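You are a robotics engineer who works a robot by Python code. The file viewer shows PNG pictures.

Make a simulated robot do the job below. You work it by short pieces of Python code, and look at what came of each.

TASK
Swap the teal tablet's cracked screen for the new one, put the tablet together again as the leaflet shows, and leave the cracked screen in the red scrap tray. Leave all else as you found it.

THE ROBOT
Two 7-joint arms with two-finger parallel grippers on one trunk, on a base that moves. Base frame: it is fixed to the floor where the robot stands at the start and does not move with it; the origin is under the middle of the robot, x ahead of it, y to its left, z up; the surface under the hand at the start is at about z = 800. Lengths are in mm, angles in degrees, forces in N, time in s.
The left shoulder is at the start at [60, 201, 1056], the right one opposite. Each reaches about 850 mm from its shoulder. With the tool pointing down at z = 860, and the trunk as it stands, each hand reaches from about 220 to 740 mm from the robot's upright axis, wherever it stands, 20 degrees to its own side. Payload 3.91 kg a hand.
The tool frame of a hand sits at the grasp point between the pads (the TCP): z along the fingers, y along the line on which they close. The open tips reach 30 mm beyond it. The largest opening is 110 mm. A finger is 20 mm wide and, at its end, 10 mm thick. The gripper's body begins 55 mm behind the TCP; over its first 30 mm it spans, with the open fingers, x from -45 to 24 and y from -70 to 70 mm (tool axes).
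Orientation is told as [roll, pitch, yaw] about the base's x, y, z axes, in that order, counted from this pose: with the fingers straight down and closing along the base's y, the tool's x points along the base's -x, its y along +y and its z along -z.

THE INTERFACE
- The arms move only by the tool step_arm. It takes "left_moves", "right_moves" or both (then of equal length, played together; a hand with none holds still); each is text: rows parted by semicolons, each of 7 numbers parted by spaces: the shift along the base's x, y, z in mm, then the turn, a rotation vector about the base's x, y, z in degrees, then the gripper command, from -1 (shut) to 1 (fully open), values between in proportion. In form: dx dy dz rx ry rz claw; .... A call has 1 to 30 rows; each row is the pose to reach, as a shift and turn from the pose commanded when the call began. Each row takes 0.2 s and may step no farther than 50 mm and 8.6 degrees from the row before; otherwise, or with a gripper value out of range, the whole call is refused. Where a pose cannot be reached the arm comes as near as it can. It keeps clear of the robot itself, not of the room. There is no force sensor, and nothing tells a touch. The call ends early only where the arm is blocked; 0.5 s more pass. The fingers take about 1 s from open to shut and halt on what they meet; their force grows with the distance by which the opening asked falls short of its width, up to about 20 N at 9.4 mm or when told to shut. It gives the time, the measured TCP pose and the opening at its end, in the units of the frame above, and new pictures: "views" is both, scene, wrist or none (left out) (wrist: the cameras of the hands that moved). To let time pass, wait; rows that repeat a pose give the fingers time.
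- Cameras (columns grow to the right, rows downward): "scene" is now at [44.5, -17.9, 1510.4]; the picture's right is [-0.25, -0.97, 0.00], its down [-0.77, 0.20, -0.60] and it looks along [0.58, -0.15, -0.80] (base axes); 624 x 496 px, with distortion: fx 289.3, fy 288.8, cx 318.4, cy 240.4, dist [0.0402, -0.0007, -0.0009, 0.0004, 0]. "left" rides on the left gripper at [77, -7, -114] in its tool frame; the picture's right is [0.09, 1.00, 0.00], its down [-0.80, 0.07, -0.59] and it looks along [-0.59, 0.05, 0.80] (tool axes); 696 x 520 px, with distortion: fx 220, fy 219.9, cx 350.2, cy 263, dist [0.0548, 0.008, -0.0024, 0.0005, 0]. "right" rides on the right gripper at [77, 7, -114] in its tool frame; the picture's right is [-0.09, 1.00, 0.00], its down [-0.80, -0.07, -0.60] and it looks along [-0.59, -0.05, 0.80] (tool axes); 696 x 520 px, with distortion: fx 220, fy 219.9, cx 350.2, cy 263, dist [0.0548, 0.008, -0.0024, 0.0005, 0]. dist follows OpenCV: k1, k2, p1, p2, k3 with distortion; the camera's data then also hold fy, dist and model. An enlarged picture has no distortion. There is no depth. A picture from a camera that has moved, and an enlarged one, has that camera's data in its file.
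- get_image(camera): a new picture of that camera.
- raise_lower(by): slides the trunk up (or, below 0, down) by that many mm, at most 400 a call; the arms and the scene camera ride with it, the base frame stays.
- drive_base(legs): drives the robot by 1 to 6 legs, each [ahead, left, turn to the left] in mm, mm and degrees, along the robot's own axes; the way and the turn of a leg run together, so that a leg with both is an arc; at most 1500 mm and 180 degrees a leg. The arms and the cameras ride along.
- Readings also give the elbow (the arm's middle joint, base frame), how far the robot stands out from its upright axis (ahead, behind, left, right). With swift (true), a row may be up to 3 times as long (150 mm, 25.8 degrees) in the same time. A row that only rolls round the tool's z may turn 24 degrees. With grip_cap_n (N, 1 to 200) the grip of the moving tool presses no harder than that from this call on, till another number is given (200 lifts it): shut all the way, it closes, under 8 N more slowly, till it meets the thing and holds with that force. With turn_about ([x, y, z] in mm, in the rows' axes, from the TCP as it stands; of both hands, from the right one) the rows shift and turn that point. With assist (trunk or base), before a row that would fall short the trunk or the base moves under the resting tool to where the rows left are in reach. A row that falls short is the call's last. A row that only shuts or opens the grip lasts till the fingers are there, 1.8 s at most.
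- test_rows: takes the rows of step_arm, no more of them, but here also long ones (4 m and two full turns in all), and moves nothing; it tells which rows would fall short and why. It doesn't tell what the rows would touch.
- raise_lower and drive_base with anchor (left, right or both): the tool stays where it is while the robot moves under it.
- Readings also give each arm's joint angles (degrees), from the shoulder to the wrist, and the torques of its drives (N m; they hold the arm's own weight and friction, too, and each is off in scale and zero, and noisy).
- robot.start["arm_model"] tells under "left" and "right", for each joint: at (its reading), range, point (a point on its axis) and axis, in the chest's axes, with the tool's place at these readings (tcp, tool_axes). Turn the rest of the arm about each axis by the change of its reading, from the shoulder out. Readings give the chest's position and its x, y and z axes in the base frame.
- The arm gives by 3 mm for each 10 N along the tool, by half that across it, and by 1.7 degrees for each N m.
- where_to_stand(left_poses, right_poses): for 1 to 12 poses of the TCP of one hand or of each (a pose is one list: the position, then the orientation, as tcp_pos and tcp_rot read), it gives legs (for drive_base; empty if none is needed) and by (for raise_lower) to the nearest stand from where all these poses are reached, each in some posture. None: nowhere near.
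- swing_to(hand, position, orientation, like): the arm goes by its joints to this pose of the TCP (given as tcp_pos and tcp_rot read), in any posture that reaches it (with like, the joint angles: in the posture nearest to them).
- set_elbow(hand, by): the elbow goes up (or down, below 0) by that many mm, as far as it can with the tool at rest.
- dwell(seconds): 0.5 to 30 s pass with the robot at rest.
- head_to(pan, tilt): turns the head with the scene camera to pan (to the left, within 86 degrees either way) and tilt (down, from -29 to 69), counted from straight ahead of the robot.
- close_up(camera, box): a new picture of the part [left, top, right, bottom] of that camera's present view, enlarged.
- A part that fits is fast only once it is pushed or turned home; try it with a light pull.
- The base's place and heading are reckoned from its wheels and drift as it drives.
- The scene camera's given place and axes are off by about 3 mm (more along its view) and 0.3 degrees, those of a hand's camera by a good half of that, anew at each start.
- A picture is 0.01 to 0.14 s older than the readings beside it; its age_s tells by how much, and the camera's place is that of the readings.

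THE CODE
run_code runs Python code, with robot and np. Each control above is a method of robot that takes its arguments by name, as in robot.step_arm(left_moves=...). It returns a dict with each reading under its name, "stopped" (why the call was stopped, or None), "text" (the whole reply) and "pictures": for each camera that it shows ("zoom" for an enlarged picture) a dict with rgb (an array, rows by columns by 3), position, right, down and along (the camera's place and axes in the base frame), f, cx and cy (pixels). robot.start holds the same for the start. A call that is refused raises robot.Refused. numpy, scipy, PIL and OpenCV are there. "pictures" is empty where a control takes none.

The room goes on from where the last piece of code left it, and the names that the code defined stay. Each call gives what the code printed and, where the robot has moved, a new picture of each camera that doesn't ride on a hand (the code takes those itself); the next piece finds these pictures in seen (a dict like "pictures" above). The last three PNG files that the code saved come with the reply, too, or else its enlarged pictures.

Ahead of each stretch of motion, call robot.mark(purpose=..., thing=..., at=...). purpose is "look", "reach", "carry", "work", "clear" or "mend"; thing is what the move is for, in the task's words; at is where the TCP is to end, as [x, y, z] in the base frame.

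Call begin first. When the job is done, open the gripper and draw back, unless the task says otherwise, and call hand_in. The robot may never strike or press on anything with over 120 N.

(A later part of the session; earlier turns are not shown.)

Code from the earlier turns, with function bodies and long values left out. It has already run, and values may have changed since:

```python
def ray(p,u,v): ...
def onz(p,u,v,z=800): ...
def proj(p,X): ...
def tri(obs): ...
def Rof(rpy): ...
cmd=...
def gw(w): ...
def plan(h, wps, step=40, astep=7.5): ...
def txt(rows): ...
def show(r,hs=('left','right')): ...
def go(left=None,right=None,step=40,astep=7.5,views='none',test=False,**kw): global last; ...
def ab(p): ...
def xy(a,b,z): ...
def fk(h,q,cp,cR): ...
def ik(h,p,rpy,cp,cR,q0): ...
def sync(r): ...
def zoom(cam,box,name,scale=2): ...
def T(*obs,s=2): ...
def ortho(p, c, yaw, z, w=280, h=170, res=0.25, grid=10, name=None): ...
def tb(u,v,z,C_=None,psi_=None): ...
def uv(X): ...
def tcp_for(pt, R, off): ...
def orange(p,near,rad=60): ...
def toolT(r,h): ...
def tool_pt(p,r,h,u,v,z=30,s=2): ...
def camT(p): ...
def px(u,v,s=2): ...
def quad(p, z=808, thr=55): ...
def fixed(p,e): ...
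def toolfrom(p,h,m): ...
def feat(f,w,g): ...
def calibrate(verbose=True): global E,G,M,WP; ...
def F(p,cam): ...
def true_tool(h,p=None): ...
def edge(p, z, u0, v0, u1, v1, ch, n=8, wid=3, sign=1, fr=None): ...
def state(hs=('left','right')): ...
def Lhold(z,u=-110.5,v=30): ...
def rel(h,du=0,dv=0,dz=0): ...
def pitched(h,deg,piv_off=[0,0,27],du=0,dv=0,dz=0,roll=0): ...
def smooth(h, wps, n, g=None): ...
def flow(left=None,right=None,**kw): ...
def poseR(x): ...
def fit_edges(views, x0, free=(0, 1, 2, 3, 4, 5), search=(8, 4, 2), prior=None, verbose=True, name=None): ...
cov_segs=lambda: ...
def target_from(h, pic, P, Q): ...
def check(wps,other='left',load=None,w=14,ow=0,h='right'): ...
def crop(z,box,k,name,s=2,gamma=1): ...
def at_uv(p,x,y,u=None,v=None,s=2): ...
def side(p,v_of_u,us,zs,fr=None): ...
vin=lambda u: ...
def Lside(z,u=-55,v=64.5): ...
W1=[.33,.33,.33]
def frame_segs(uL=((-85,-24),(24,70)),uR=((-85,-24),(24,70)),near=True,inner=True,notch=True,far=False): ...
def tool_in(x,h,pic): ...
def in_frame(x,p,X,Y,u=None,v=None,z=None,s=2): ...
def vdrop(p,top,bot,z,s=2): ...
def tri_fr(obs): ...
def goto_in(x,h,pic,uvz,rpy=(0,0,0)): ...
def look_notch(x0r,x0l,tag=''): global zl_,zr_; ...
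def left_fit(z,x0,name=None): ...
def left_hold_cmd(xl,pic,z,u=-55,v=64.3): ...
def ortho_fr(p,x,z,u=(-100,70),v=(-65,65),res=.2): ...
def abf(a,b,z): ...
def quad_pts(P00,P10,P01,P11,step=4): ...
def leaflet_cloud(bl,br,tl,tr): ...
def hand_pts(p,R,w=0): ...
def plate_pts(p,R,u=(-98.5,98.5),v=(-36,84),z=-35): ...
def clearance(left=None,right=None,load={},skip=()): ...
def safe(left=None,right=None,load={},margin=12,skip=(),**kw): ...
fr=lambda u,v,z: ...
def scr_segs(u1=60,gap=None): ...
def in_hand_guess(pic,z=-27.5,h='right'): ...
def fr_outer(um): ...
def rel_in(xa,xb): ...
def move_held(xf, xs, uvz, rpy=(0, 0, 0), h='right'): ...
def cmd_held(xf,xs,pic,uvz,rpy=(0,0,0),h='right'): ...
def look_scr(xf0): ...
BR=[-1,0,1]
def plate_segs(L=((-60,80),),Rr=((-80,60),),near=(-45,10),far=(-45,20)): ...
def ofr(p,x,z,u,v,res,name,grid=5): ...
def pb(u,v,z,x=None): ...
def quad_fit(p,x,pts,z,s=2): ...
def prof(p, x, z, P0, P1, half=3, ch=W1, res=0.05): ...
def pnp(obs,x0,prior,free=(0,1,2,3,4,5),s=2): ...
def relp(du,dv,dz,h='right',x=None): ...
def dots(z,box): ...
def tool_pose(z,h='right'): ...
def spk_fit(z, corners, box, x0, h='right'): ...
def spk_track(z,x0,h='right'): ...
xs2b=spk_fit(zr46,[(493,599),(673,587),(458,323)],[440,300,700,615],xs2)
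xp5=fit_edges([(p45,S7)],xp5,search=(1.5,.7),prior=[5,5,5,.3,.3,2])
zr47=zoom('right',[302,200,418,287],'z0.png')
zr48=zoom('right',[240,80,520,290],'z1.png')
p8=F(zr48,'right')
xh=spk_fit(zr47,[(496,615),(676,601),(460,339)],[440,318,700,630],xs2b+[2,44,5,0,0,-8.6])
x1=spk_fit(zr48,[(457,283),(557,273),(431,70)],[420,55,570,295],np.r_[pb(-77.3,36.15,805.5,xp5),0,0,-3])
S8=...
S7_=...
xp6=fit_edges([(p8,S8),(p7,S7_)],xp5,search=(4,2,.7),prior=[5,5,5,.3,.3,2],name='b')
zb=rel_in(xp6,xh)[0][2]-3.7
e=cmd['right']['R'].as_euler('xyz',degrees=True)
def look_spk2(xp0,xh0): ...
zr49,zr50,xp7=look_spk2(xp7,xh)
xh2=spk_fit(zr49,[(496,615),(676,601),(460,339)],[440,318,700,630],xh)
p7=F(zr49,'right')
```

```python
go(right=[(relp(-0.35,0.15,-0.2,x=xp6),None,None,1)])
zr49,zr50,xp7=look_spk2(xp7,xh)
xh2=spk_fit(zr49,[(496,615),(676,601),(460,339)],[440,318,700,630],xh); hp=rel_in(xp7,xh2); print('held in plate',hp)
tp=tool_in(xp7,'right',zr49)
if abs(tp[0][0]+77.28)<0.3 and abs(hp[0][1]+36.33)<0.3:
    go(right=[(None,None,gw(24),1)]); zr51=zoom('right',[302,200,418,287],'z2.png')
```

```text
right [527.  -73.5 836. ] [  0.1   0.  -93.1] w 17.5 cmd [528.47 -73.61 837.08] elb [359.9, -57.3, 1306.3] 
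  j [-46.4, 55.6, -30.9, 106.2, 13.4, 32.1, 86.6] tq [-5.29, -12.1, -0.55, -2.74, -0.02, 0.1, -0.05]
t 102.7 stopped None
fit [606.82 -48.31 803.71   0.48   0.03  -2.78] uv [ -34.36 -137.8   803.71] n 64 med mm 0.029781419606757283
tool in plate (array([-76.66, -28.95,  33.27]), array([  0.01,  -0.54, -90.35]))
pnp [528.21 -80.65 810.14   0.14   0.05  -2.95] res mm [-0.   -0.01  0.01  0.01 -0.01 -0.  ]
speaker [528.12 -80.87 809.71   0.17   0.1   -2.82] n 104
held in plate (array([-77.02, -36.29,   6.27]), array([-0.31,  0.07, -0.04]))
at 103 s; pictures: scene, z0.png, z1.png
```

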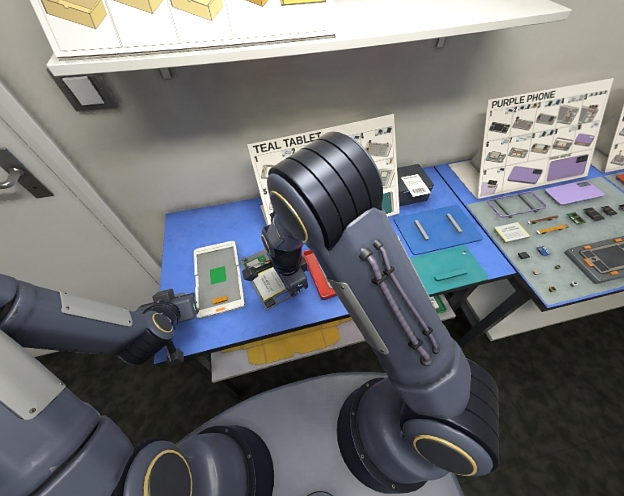

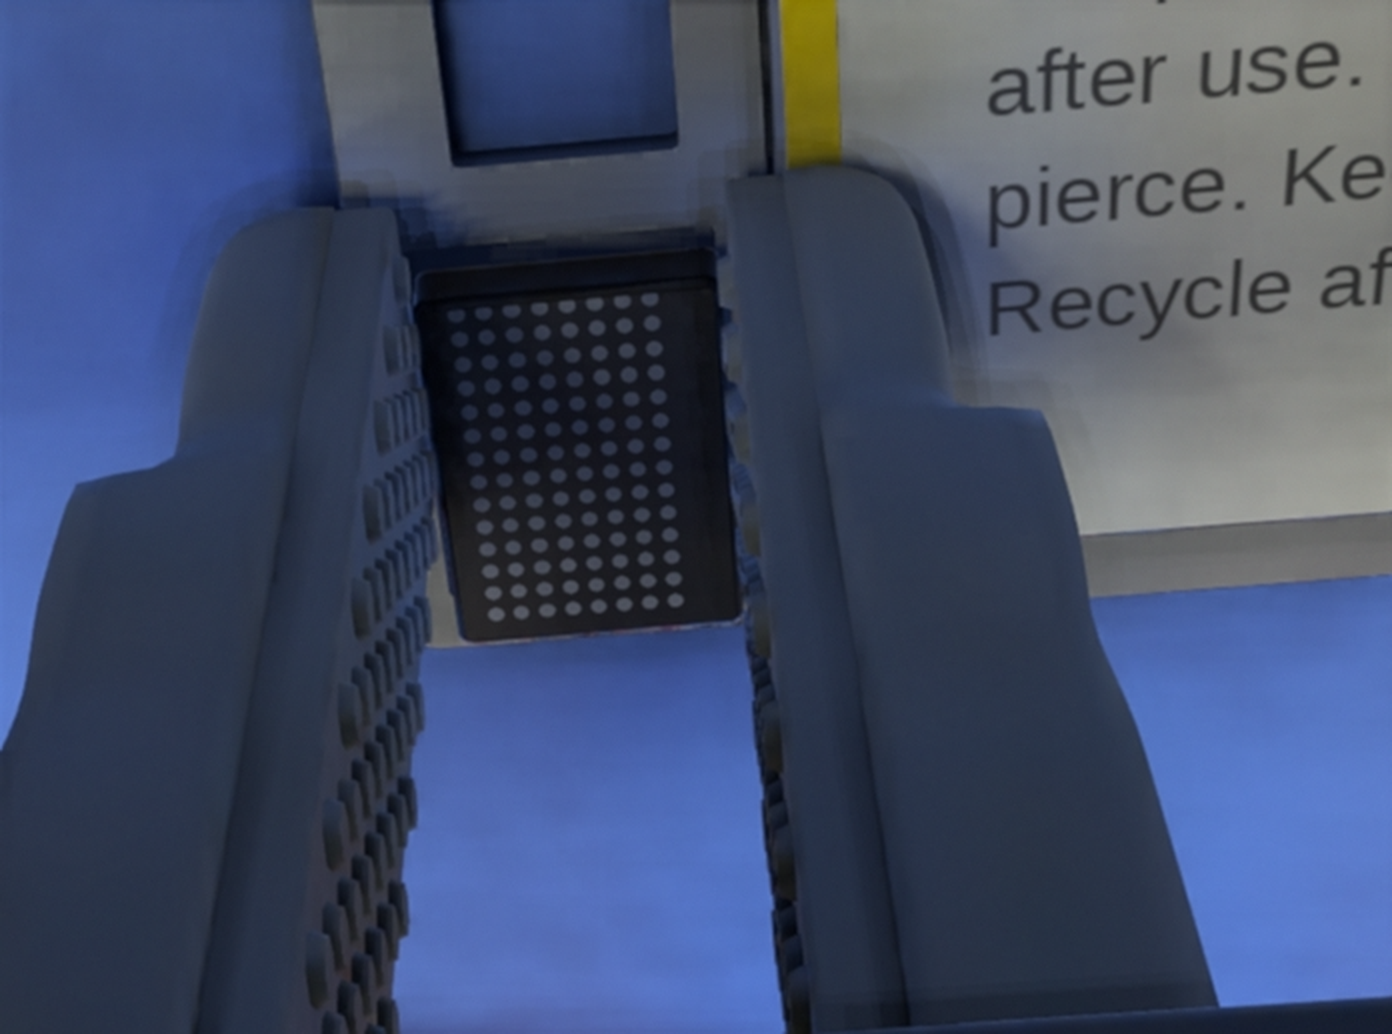

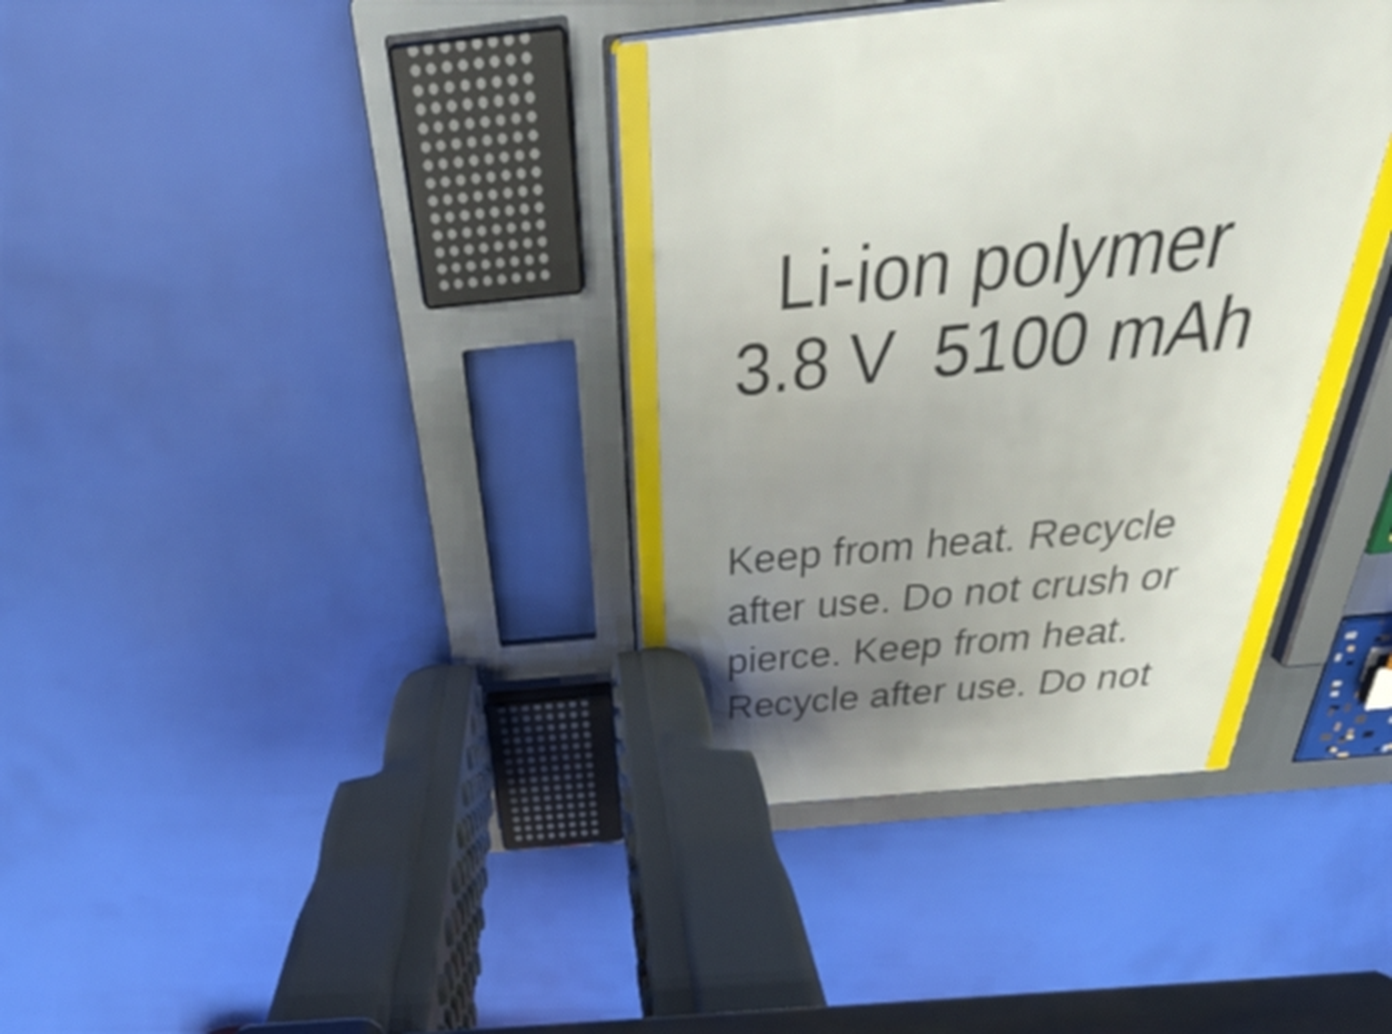

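```python
zr49,zr50,xp7=look_spk2(xp7,xh)
xh2=spk_fit(zr49,[(496,615),(676,601),(460,339)],[440,318,700,630],xh); hp=rel_in(xp7,xh2); print('held in plate',hp)
crop(zr49,[380,200,780,340],7,'a0.png',gamma=.6)
```

```text
fit [606.82 -48.32 803.68   0.46   0.06  -2.79] uv [ -34.36 -137.8   803.68] n 64 med mm 0.02393004102308818
tool in plate (array([-76.67, -28.97,  33.24]), array([  0.03,  -0.52, -90.34]))
pnp [528.21 -80.65 810.14   0.14   0.05  -2.95] res mm [-0.   -0.01  0.01  0.01 -0.01 -0.  ]
speaker [528.12 -80.86 809.72   0.18   0.09  -2.82] n 104
held in plate (array([-77.03, -36.29,   6.25]), array([-0.28,  0.03, -0.03]))
at 103 s; pictures: z0.png, z1.png, a0.png
```

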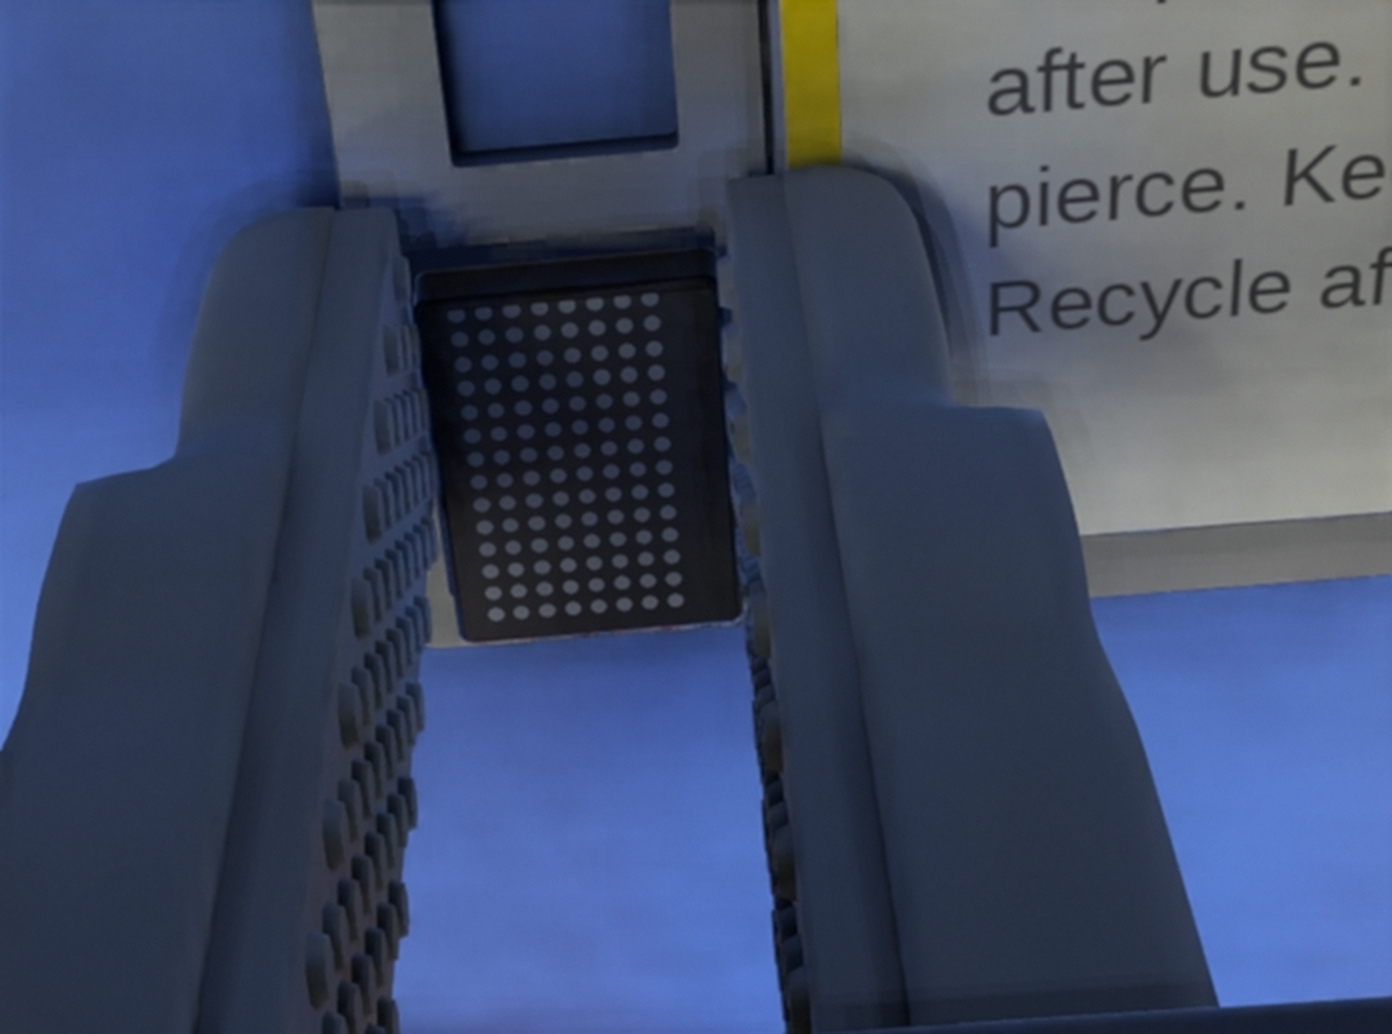

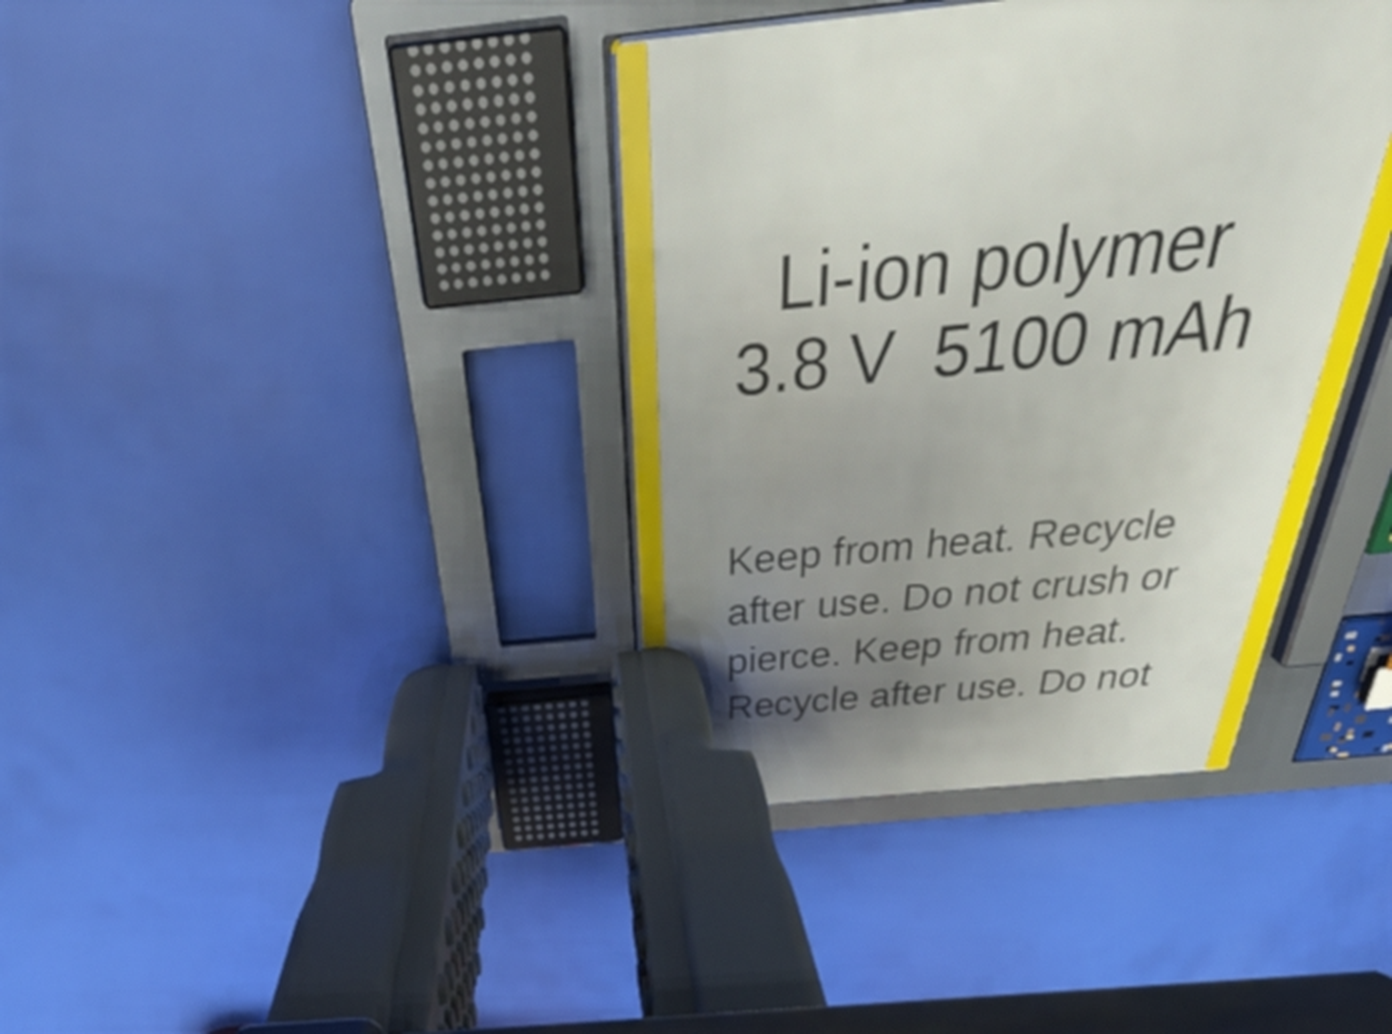

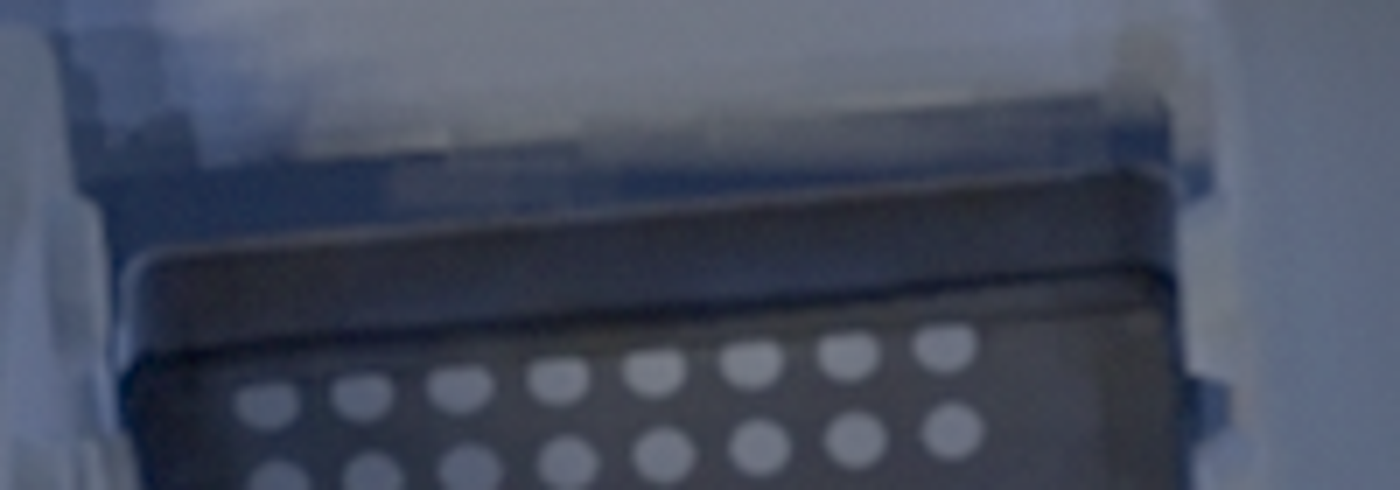

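```python
go(right=[(relp(-0.55,0,0,x=xp6),None,None,2)])
zr49,zr50,xp7=look_spk2(xp7,xh)
xh2=spk_fit(zr49,[(496,615),(676,601),(460,339)],[440,318,700,630],xh); hp=rel_in(xp7,xh2); print('held in plate',hp)
tp=tool_in(xp7,'right',zr49)
if -0.45<tp[0][0]+77.28<0.3 and abs(hp[0][1]+36.33)<0.3:
    go(right=[(None,None,gw(24),1)]); zr51=zoom('right',[302,200,418,287],'z2.png')
```

```text
right [526.8 -73.5 836. ] [  0.1   0.  -93.1] w 17.5 cmd [527.92 -73.59 837.08] elb [359.9, -57.3, 1306.3] 
  j [-46.4, 55.6, -30.9, 106.2, 13.4, 32.1, 86.6] tq [-5.56, -12.7, -0.62, -2.89, 0.02, 0.2, -0.04]
t 103.2 stopped None
fit [606.88 -48.48 803.85   0.49   0.09  -2.81] uv [ -34.25 -137.95  803.85] n 64 med mm 0.02510775625895713
tool in plate (array([-76.86, -28.9 ,  33.04]), array([  0.05,  -0.54, -90.32]))
pnp [528.07 -80.74 810.12   0.14   0.05  -2.95] res mm [-0.   -0.01  0.01  0.01 -0.01 -0.  ]
speaker [527.99 -80.94 809.72   0.18   0.1   -2.83] n 104
held in plate (array([-77.21, -36.23,   6.06]), array([-0.31,  0.01, -0.02]))
at 103 s; pictures: scene, z0.png, z1.png
```

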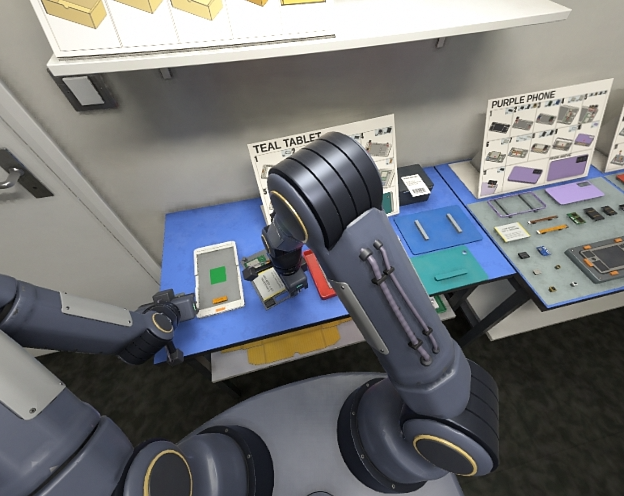

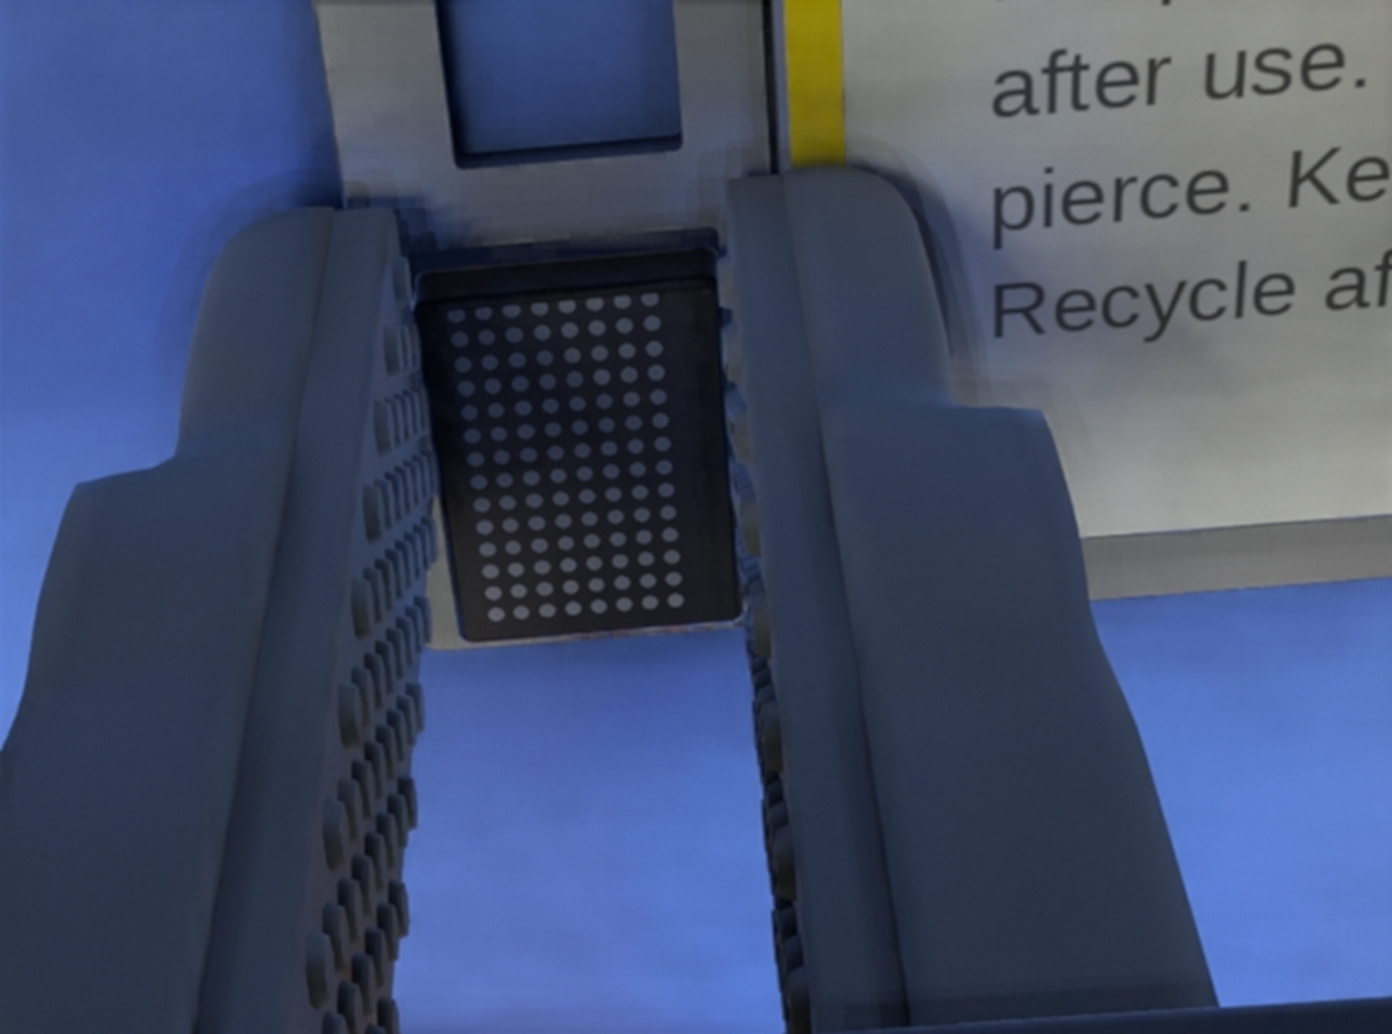

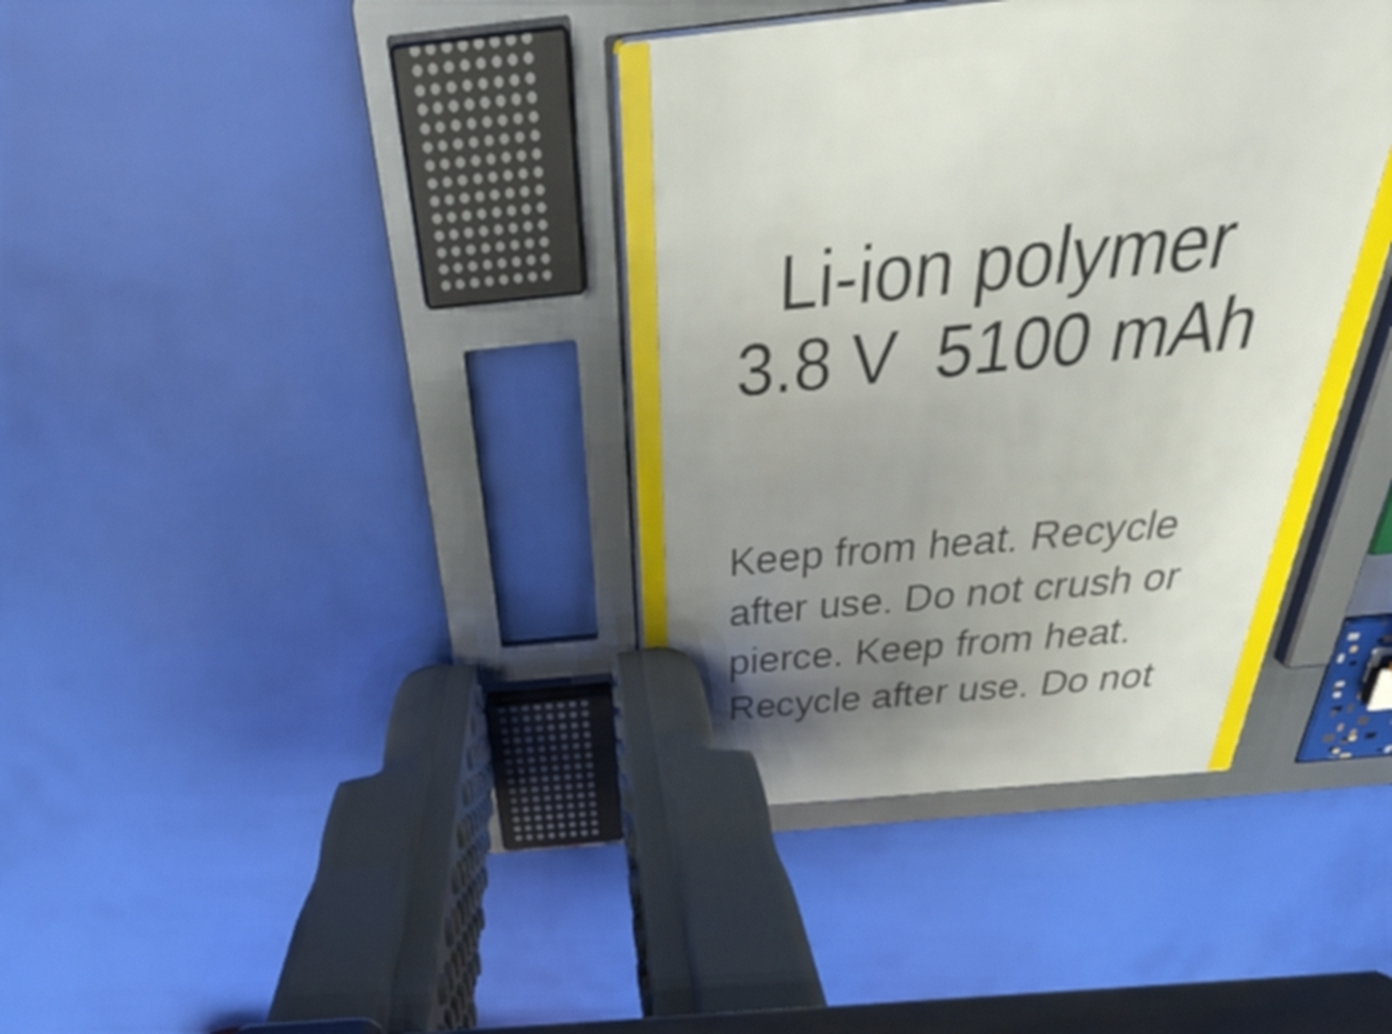

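```python
go(right=[(relp(-0.45,-0.05,0.3,x=xp6),None,None,2)])
zr49,zr50,xp7=look_spk2(xp7,xh)
xh2=spk_fit(zr49,[(496,615),(676,601),(460,339)],[440,318,700,630],xh); hp=rel_in(xp7,xh2); print('held in plate',hp)
tp=tool_in(xp7,'right',zr49)
if -0.45<tp[0][0]+77.28<0.33 and abs(hp[0][1]+36.33)<0.33:
    go(right=[(None,None,gw(24),1)]); zr51=zoom('right',[302,200,418,287],'z2.png')
```

```text
right [526.7 -72.5 836.3] [  0.1   0.  -93.1] w 17.5 cmd [527.47 -73.61 837.38] elb [359.7, -54.9, 1304.1] 
  j [-46.6, 55.5, -31.0, 106.4, 13.4, 32.1, 86.6] tq [-6.23, -12.78, -1.09, -2.52, -0.01, 0.21, -0.03]
t 103.9 stopped None
fit [608.07 -47.65 805.15   0.56   0.01  -2.84] uv [ -33.38 -136.78  805.15] n 65 med mm 0.01936574305395242
tool in plate (array([-77.38, -28.81,  33.47]), array([  0.13,  -0.61, -90.28]))
pnp [528.76 -79.78 811.73   0.14   0.05  -2.96] res mm [-0.01 -0.    0.01  0.   -0.    0.  ]
speaker [528.68 -79.98 811.33   0.18   0.05  -2.84] n 104
held in plate (array([-77.68, -36.17,   6.51]), array([-0.38,  0.04,  0.01]))
right [526.3 -72.4 835.8] [  0.    0.  -93.1] w 24.3 cmd [527.47 -73.61 837.38] elb [359.7, -54.9, 1304.1] 
  j [-46.6, 55.6, -31.0, 106.4, 13.4, 32.1, 86.6] tq [-5.8, -12.48, -0.8, -2.73, 0.01, 0.22, -0.03]
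t 104.6 stopped None
at 105 s; pictures: scene, z0.png, z1.png, z2.png
```

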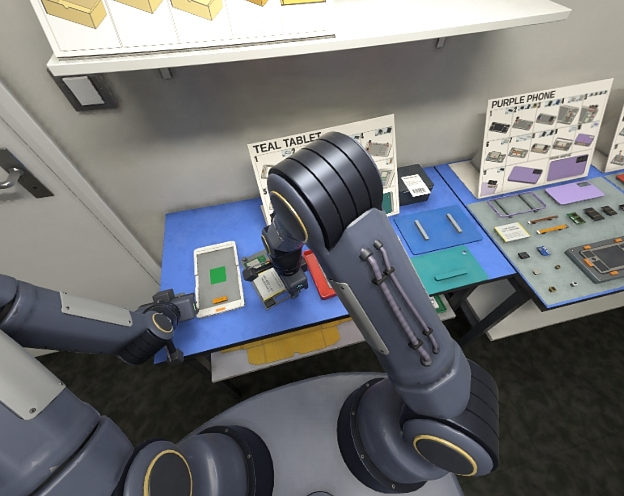

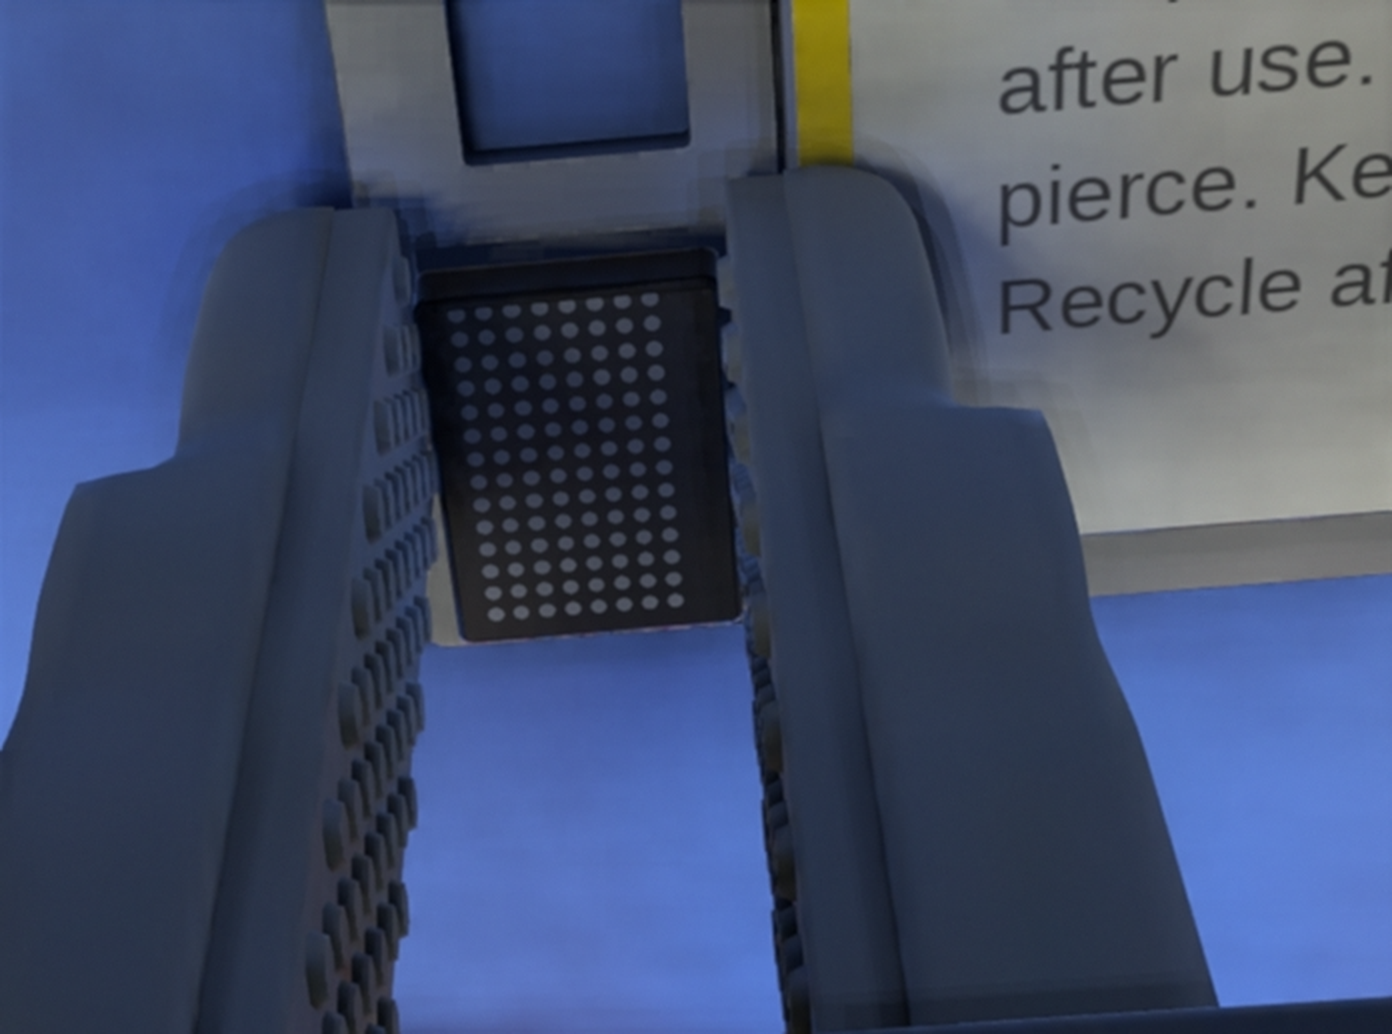

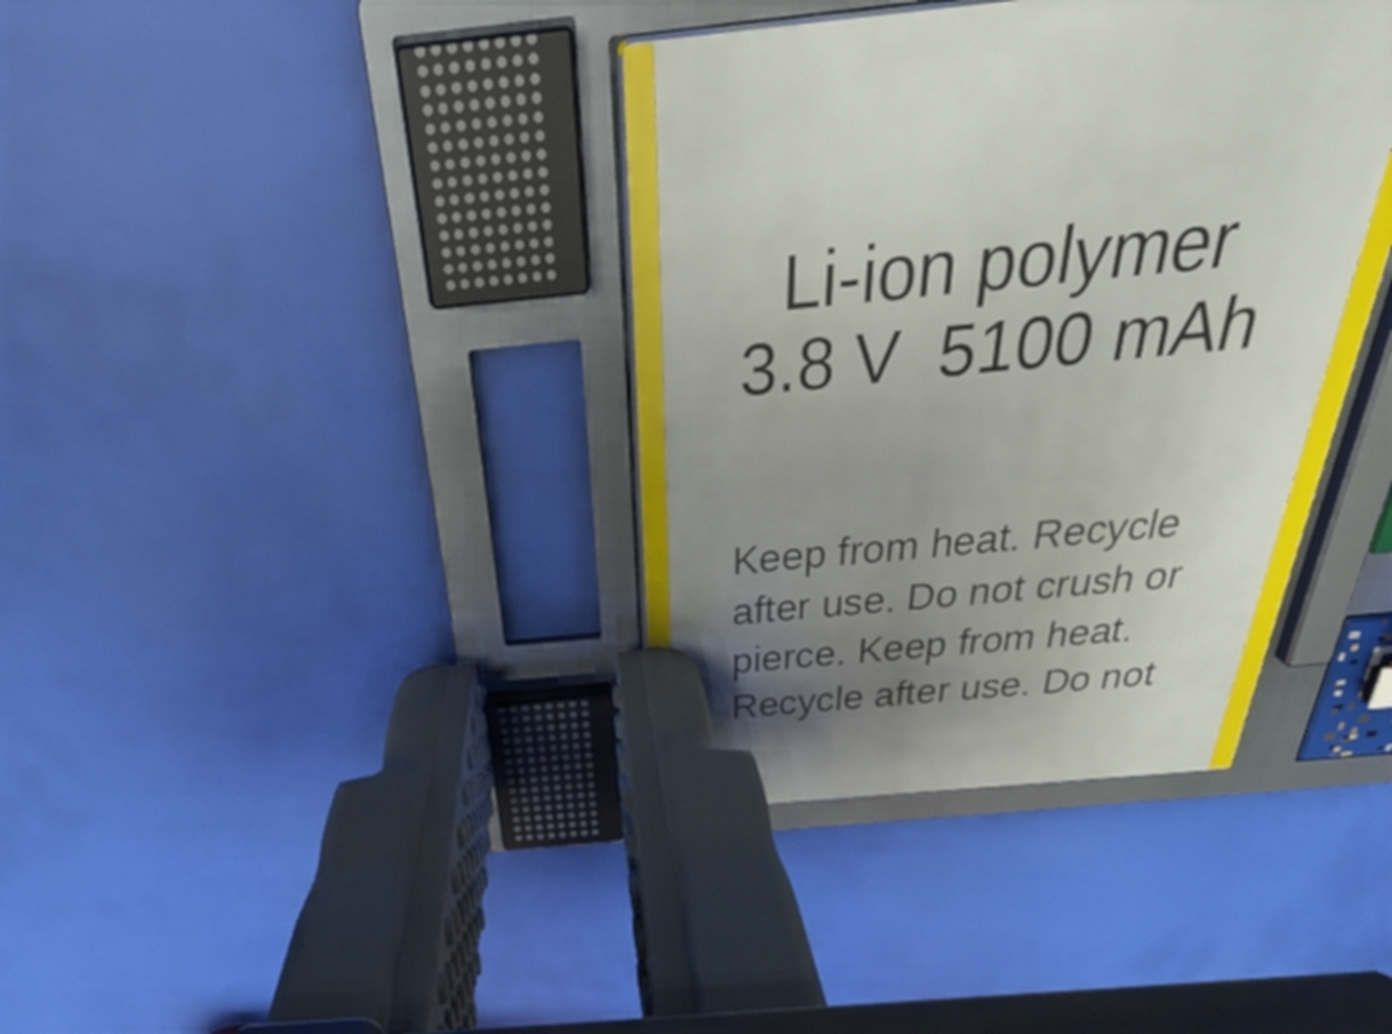

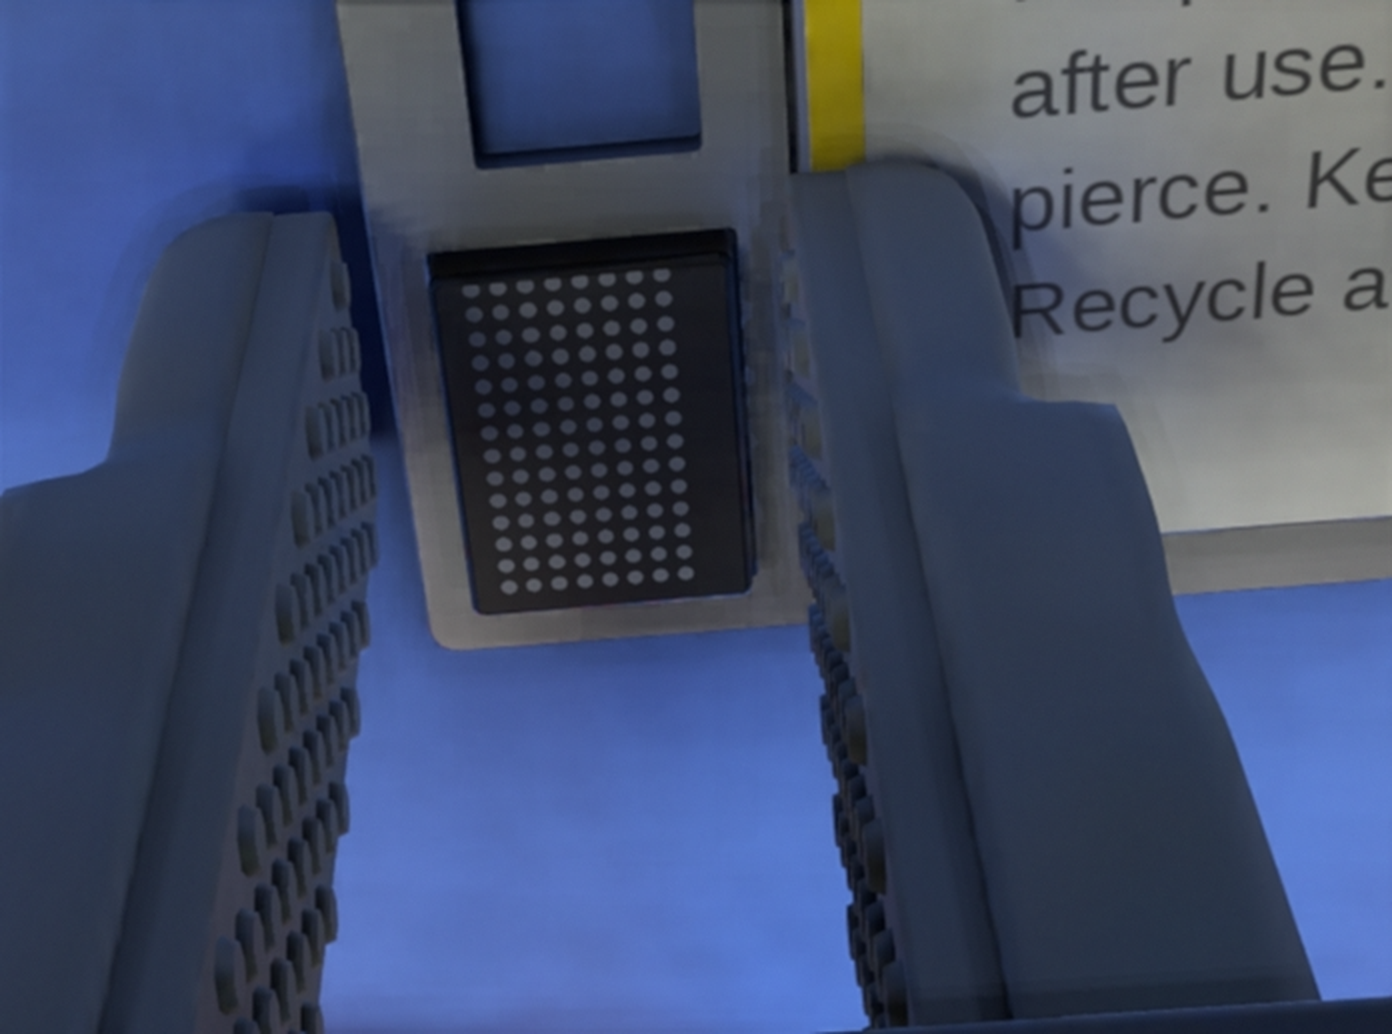

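```python
zb_=zoom('right',[240,80,520,290],'z0.png')
xp8=fit_edges([(F(zb_,'right'),S8),(F(zr51,'right'),S7_)],xp7,search=(3,2,.7),prior=[5,5,5,.3,.3,2])
x2=spk_fit(zr51,[(509,587),(686,573),(473,315)],[450,298,700,600],xh2); print('seated 2',rel_in(xp8,x2))
pr=robot.get_image(camera='right')['pictures']['right']; c=proj(pr,[pb(45,-20,806,xp8)])[0]; print(c)
zr52=zoom('right',[c[0]-58,c[1]-50,c[0]+58,c[1]+37],'z0.png')
pl=robot.get_image(camera='left')['pictures']['left']; c=proj(pl,[pb(45,-15,805,xp8)])[0]; print(c)
zl32=zoom('left',[c[0]-40,c[1]-30,c[0]+40,c[1]+30],'z1.png')
```

```text
fit [607.8  -47.97 805.33   0.63   0.06  -2.96] uv [ -33.54 -137.17  805.33] n 65 med mm 0.025270805470020526
pnp [528.47 -80.08 808.04   0.18   0.05  -2.77] res mm [-0.    0.02 -0.   -0.01  0.   -0.01]
speaker [528.48 -80.07 808.06   0.21   0.06  -2.95] n 102
seated 2 (array([-77.56, -36.13,   3.04]), array([-0.42, -0.01,  0.01]))
[539.13 198.78]
[108.46 207.71]
at 105 s; pictures: z0.png, z1.png
```

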